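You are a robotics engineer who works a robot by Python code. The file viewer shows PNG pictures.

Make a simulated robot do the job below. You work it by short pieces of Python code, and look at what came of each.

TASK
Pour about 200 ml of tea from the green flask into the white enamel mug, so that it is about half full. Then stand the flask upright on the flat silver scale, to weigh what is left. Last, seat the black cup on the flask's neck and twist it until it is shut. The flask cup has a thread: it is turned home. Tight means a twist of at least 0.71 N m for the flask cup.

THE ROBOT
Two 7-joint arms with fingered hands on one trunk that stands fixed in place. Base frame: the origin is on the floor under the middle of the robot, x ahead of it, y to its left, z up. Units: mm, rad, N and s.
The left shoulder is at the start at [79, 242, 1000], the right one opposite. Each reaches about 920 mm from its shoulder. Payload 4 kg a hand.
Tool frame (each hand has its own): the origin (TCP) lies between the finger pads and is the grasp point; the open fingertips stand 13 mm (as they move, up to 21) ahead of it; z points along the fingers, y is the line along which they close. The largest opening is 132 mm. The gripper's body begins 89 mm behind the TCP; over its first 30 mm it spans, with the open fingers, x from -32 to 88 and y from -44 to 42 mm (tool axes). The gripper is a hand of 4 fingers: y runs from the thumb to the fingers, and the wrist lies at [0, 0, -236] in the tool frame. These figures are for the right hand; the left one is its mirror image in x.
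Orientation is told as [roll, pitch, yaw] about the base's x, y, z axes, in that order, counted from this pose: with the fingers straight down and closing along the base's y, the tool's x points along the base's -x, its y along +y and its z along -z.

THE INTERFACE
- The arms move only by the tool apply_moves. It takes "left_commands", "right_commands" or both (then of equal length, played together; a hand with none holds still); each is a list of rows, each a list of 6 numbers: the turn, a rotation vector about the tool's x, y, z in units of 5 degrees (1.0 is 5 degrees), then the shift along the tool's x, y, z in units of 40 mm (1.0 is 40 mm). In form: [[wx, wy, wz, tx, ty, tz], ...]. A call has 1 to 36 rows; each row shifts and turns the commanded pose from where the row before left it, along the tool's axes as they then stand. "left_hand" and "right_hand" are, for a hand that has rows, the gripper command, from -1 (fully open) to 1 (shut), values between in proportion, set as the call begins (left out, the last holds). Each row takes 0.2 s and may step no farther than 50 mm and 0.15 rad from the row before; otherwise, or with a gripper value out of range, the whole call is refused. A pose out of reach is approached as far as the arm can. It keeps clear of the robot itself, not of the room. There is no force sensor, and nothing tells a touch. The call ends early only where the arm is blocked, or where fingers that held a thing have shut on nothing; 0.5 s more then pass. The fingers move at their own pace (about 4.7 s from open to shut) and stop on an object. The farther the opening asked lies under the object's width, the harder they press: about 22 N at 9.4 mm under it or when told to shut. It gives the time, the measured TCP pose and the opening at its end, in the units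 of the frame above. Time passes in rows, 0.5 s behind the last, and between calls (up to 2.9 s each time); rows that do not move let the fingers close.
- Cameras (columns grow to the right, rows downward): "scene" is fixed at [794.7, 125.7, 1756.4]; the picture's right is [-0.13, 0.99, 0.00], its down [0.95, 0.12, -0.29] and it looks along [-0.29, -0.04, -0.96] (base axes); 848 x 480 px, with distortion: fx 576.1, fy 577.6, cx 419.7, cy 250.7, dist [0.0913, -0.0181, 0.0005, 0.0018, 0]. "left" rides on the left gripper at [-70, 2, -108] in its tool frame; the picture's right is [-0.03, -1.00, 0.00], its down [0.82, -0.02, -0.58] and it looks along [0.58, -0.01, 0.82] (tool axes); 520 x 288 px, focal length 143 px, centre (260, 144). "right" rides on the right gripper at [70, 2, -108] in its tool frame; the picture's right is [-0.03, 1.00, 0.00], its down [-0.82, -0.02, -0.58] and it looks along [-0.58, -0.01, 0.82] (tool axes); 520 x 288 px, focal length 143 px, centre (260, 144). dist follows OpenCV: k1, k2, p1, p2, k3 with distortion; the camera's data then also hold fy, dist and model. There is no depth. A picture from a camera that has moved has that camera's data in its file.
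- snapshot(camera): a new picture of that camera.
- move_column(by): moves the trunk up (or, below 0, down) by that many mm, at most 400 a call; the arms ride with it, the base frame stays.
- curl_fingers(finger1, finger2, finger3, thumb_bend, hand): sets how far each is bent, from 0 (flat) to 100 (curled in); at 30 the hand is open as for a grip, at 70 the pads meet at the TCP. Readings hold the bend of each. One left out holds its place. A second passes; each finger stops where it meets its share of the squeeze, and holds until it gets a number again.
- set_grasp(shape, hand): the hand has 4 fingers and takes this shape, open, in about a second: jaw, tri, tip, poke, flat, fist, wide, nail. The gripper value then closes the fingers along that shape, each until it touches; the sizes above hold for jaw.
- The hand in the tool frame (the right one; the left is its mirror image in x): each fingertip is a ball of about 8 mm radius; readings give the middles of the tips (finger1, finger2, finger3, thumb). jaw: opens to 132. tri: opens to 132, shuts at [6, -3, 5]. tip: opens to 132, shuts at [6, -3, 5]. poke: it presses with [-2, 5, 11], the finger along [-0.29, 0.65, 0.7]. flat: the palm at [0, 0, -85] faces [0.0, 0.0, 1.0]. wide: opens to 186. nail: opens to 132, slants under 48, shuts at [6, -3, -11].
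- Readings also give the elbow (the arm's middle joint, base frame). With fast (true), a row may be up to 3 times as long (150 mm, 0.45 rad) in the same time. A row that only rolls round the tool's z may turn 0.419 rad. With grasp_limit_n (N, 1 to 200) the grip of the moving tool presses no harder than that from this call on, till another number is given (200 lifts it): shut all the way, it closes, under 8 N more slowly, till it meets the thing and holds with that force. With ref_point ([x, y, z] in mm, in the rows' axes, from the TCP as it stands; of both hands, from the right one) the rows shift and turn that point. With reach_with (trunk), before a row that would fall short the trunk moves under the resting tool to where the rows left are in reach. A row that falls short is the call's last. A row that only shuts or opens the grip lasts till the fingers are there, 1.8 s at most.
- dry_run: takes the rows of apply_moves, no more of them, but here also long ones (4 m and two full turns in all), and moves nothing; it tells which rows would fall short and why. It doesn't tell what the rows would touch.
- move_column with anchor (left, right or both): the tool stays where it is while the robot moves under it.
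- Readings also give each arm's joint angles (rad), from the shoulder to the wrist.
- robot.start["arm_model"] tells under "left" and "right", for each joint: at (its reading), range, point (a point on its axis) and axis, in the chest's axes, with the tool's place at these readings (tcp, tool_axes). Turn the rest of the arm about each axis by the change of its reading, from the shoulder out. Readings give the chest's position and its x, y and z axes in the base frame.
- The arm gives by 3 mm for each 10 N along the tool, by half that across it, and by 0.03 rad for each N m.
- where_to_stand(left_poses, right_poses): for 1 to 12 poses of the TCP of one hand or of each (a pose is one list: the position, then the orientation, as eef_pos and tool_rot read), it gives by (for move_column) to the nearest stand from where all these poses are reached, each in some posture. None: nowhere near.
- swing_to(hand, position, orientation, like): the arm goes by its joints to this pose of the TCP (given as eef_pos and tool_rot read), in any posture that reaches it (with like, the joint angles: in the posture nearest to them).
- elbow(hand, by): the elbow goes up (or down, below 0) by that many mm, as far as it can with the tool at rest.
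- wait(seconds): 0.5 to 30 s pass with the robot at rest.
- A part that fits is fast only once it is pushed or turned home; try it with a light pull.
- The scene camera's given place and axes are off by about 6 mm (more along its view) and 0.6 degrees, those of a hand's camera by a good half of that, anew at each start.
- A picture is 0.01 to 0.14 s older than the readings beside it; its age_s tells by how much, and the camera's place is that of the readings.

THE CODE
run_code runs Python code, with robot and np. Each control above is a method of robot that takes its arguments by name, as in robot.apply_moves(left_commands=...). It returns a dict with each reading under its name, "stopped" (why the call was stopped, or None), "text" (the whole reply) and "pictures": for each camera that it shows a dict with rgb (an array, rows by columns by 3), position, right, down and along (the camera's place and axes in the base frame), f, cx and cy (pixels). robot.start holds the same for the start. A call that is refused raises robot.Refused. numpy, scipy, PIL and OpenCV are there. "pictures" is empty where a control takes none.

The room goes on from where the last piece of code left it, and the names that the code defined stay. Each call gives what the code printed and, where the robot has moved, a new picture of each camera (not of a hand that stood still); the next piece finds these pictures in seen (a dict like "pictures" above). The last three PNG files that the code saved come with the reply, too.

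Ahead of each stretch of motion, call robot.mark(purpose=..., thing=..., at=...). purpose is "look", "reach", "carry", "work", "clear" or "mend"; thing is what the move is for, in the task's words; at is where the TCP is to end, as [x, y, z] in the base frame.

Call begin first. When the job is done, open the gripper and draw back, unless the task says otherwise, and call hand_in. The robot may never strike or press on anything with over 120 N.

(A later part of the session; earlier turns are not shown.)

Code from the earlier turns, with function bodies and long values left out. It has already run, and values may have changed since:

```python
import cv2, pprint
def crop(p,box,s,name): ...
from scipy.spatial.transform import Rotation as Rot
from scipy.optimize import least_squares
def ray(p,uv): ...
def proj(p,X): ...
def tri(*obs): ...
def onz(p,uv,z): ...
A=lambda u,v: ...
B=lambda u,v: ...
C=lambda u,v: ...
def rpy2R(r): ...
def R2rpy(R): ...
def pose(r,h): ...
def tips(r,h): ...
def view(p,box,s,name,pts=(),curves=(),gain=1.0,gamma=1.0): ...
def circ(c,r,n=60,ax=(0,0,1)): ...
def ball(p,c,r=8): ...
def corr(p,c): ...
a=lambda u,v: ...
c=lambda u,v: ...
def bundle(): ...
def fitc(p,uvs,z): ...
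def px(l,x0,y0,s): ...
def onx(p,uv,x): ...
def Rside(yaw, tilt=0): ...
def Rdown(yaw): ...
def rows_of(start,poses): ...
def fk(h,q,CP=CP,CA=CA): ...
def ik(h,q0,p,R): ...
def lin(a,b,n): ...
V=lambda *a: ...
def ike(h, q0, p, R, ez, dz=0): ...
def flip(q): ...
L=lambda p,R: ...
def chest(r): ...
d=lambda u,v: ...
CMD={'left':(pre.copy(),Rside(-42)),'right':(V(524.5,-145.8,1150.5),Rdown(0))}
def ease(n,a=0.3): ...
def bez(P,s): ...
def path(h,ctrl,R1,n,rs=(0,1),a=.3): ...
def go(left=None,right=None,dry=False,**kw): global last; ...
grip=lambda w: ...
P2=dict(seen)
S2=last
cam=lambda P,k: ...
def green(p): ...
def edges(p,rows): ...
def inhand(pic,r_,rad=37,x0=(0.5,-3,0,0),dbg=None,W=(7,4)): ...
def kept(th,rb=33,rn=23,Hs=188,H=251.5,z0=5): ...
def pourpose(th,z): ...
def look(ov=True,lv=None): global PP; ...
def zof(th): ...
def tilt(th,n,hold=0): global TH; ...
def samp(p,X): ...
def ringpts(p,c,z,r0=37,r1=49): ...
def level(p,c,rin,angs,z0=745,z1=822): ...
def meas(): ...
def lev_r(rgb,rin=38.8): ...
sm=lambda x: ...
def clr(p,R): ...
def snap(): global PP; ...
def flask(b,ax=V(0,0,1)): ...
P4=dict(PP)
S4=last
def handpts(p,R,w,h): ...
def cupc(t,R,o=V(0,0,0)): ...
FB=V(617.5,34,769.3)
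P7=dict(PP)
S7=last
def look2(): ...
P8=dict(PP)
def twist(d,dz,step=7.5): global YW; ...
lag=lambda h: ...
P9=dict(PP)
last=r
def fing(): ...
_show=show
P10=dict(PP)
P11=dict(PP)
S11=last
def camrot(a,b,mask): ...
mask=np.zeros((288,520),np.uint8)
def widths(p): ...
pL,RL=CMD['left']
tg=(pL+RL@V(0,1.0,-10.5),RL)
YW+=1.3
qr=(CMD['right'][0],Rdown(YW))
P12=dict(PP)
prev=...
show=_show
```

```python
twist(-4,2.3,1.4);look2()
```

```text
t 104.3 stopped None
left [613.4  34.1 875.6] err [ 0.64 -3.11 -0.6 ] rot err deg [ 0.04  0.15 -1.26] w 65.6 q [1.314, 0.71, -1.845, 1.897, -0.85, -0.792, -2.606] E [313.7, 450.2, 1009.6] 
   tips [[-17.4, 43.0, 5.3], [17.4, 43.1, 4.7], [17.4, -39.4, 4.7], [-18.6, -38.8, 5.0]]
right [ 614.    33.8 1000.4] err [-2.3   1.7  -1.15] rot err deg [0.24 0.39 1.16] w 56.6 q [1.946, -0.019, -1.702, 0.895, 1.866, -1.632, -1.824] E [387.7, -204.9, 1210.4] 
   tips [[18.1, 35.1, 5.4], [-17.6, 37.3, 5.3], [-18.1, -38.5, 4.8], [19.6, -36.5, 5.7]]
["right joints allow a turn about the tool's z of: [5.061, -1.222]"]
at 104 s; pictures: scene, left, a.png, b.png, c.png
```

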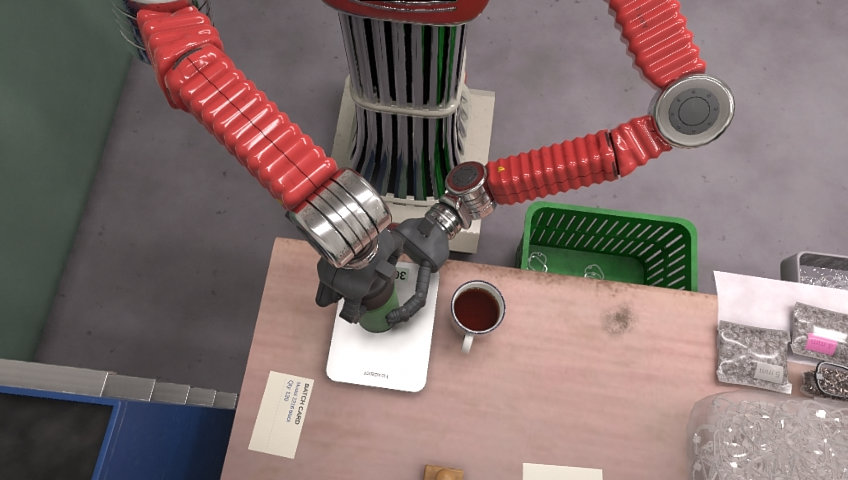

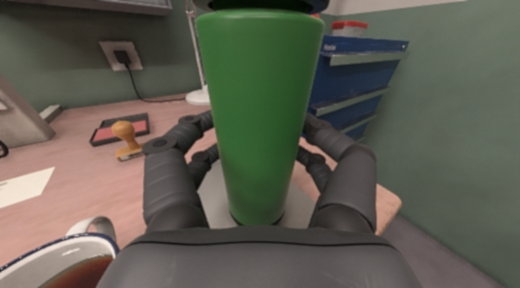

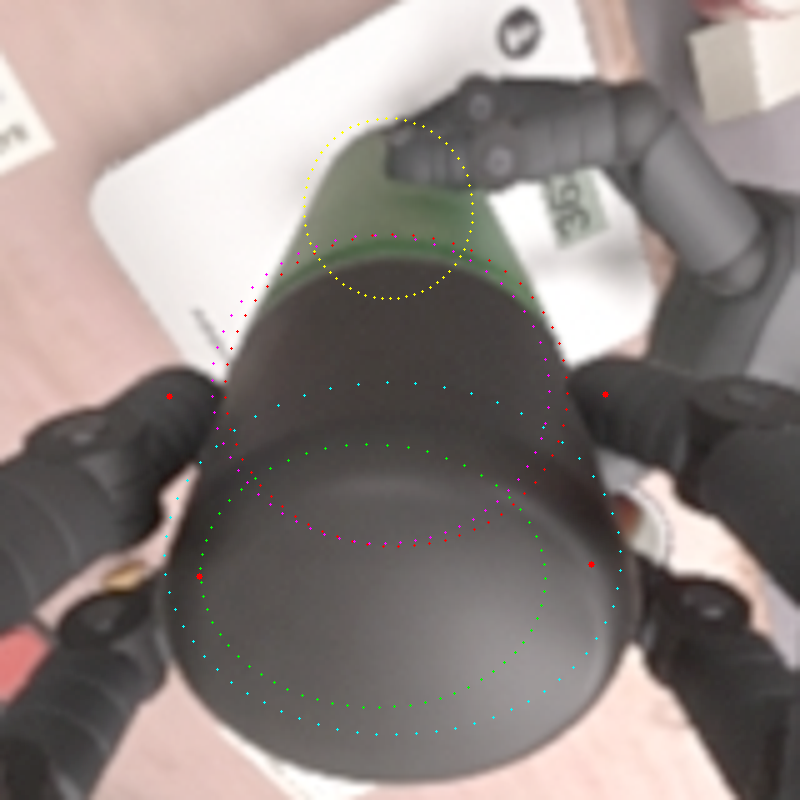

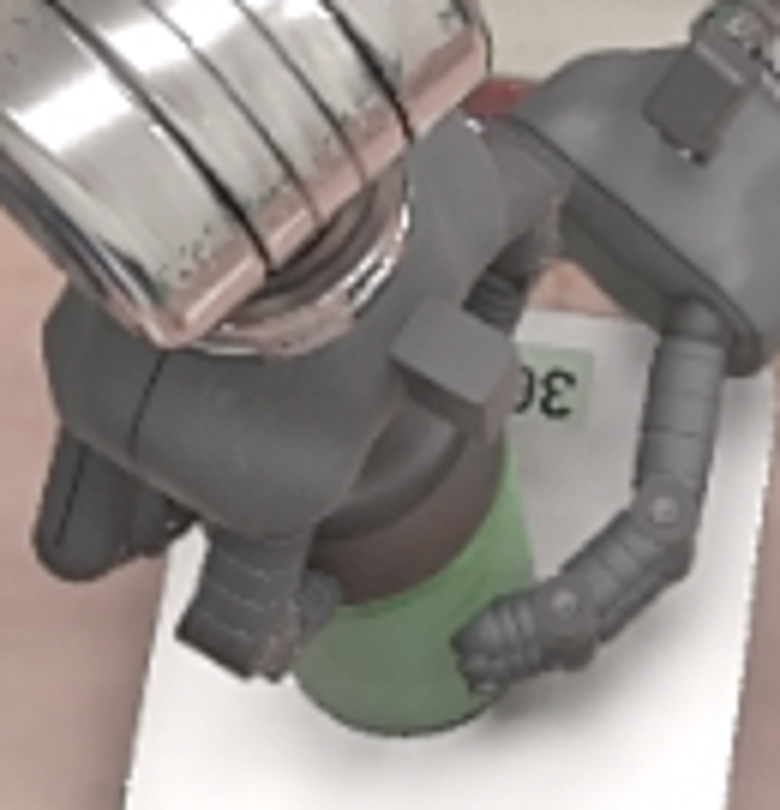

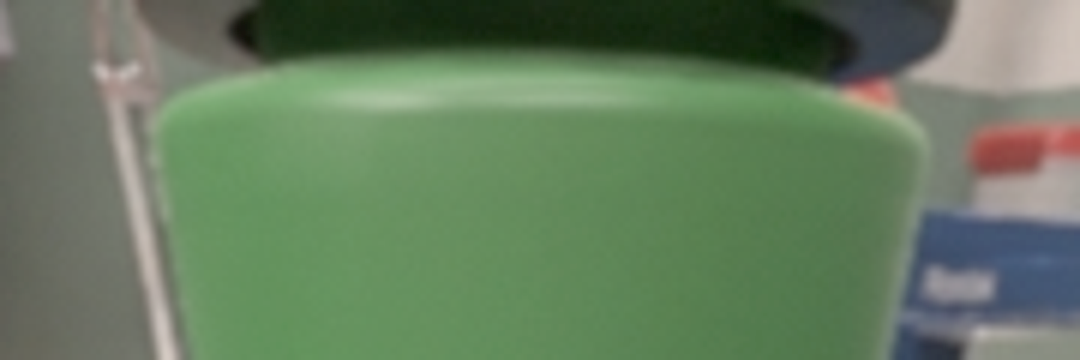

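```python
p0=CMD['right'][0];ER_=V(560,-120,1110)
rp=[CMD['right']]*5+path('right',[p0+[0,0,60],p0+[0,0,100],p0+[-15,-40,110],ER_],Rdown(YW),10)
pL,RL=CMD['left'];EL=pL+RL@V(-45,-5,-140)
lp=[CMD['left']]*6+path('left',[pL+RL@V(0,0,-50),pL+RL@V(-15,0,-90),EL],RL,8)
print(np.array([p for p,R in rp[5:]]));print([clr(p,R)[1] for p,R in lp[5:]])
ok=all('every row is in reach' in x['text'] for x in (go(right=rp,dry=True),go(lp,dry=True)))
if ok:
    robot.mark(purpose="clear",thing="black cup",at=list(ER_))
    r=go(right=rp,right_hand=grip(104))
    if not r['stopped']:
        robot.mark(purpose="clear",thing="green flask",at=list(EL))
        r=go(lp,left_hand=grip(108))
    snap()
    view(cam(PP,'scene'),(260,210,580,440),4,'a.png')
    view(cam(PP,'left'),(160,0,360,220),4,'b.png')
```

```text
[[ 616.3    32.1  1008.75]
 [ 616.22   31.88 1026.8 ]
 [ 615.25   29.3  1055.41]
 [ 610.46   16.42 1084.46]
 [ 600.76   -9.68 1100.69]
 [ 589.69  -39.58 1107.13]
 [ 578.42  -70.05 1109.54]
 [ 568.55  -96.82 1110.12]
 [ 562.39 -113.5  1110.08]
 [ 560.   -120.   1110.  ]]
[22, 21, 22, 26, 32, 42, 53, 62, 66]
every row is in reach
right fingertips at the last pose, as now bent (base frame): [[520.0, -121.0, 1104.0], [533.0, -88.0, 1104.0], [602.0, -119.0, 1104.0], [584.0, -152.0, 1104.0]]
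every row is in reach
left fingertips at the last pose, as now bent (base frame): [[520.0, 142.0, 939.0], [520.0, 142.0, 903.0], [474.0, 73.0, 903.0], [476.0, 74.0, 939.0]]
t 109.3 stopped None
left [613.8  37.7 876.9] err [1.04 0.49 0.7 ] rot err deg [-0.01  0.04  0.11] w 65.5 q [1.306, 0.705, -1.845, 1.901, -0.838, -0.82, -2.621] E [314.2, 452.4, 1012.4] 
   tips [[-19.1, 42.4, 4.3], [17.4, 43.1, 4.7], [17.4, -39.4, 4.7], [-17.8, -40.2, 5.7]]
right [ 558.  -120.4 1110.9] err [-2.  -0.4  0.9] rot err deg [0.18 0.11 0.07] w 101.0 q [2.14, 0.426, -1.642, 1.342, 1.957, -1.778, -1.77] E [351.1, -358.7, 1269.8] 
   tips [[18.0, 59.9, 5.2], [-18.4, 59.8, 5.4], [-18.5, -60.0, 5.3], [19.3, -60.2, 5.4]]
["right joints allow a turn about the tool's z of: [5.061, -1.222]"]
t 114.0 stopped None
left [493.1 108.6 921.2] err [ 0.48 -0.67  0.  ] rot err deg [0.13 0.09 0.11] w 106.5 q [1.318, 1.061, -1.927, 2.365, -0.887, -0.906, -2.742] E [227.3, 533.8, 1041.1] 
   tips [[-17.4, 62.1, 5.7], [17.4, 62.1, 5.1], [18.4, -61.0, 5.2], [-18.1, -61.9, 5.7]]
right [ 558.  -120.1 1110.8] err [-2.  -0.1  0.8] rot err deg [0.12 0.13 0.07] w 101.0 q [2.142, 0.424, -1.642, 1.337, 1.957, -1.782, -1.77] E [353.6, -361.5, 1266.9] 
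   tips [[18.0, 59.9, 5.2], [-18.4, 59.8, 5.4], [-18.5, -60.0, 5.3], [19.3, -60.2, 5.4]]
["left joints allow a turn about the tool's z of: [0.524, -6.283]"]
at 114 s; pictures: scene, right, left, a.png, b.png
```

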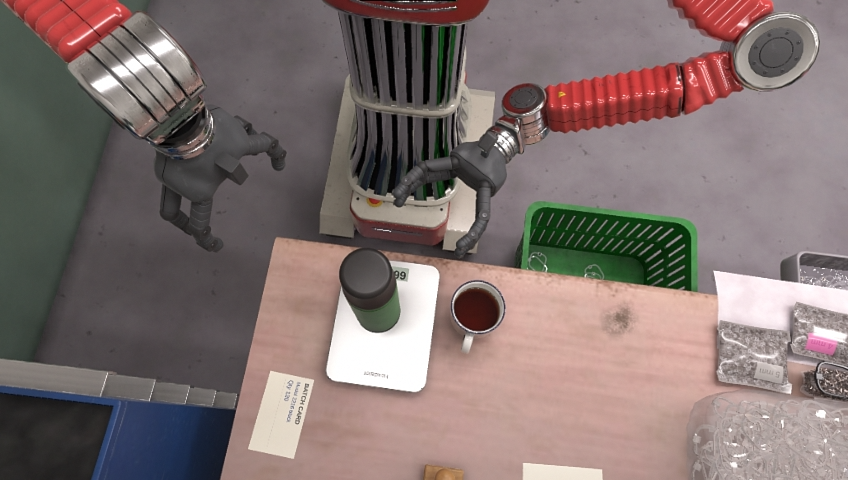

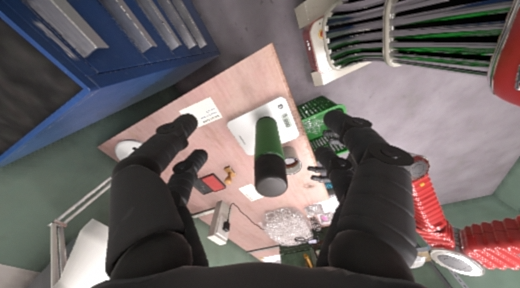

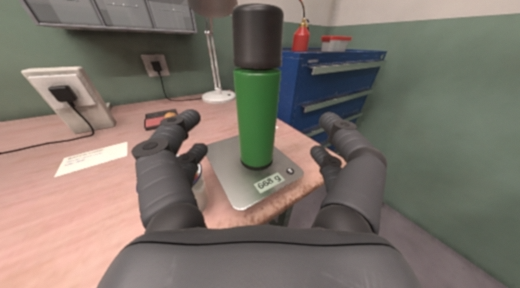

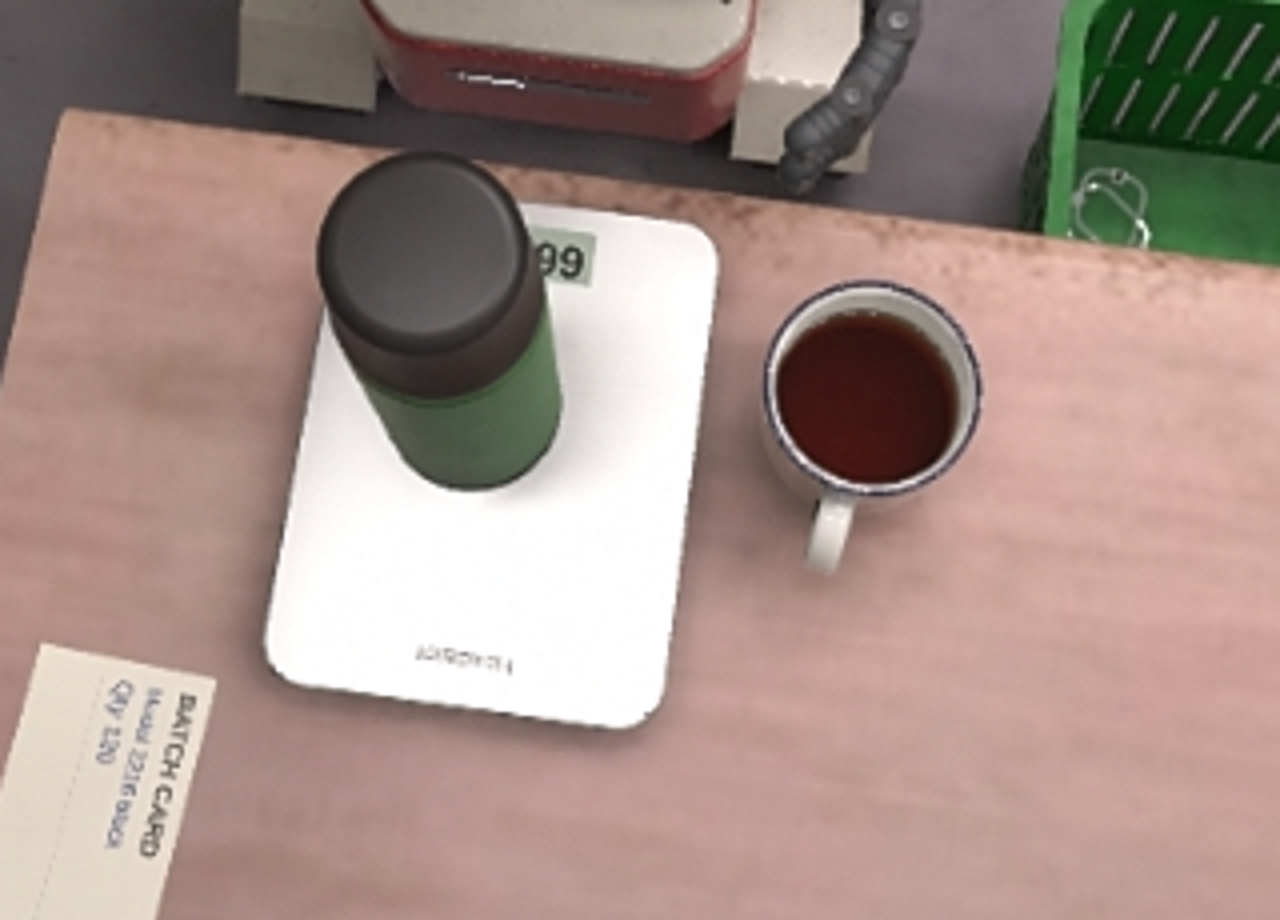

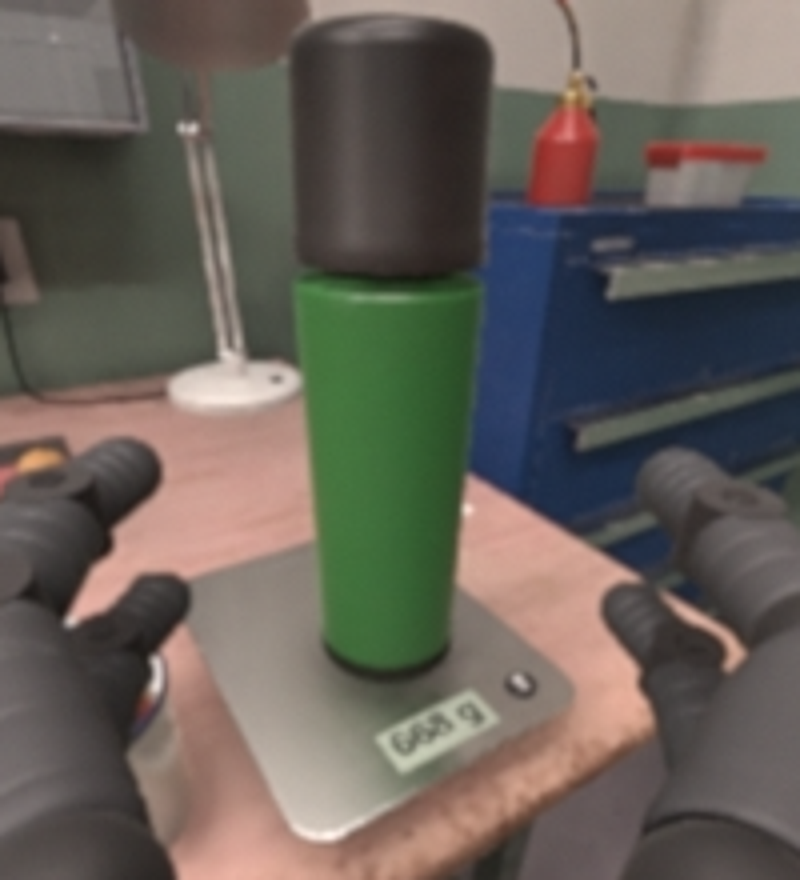

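Request:
hand_in()

```text
Handed in.
```

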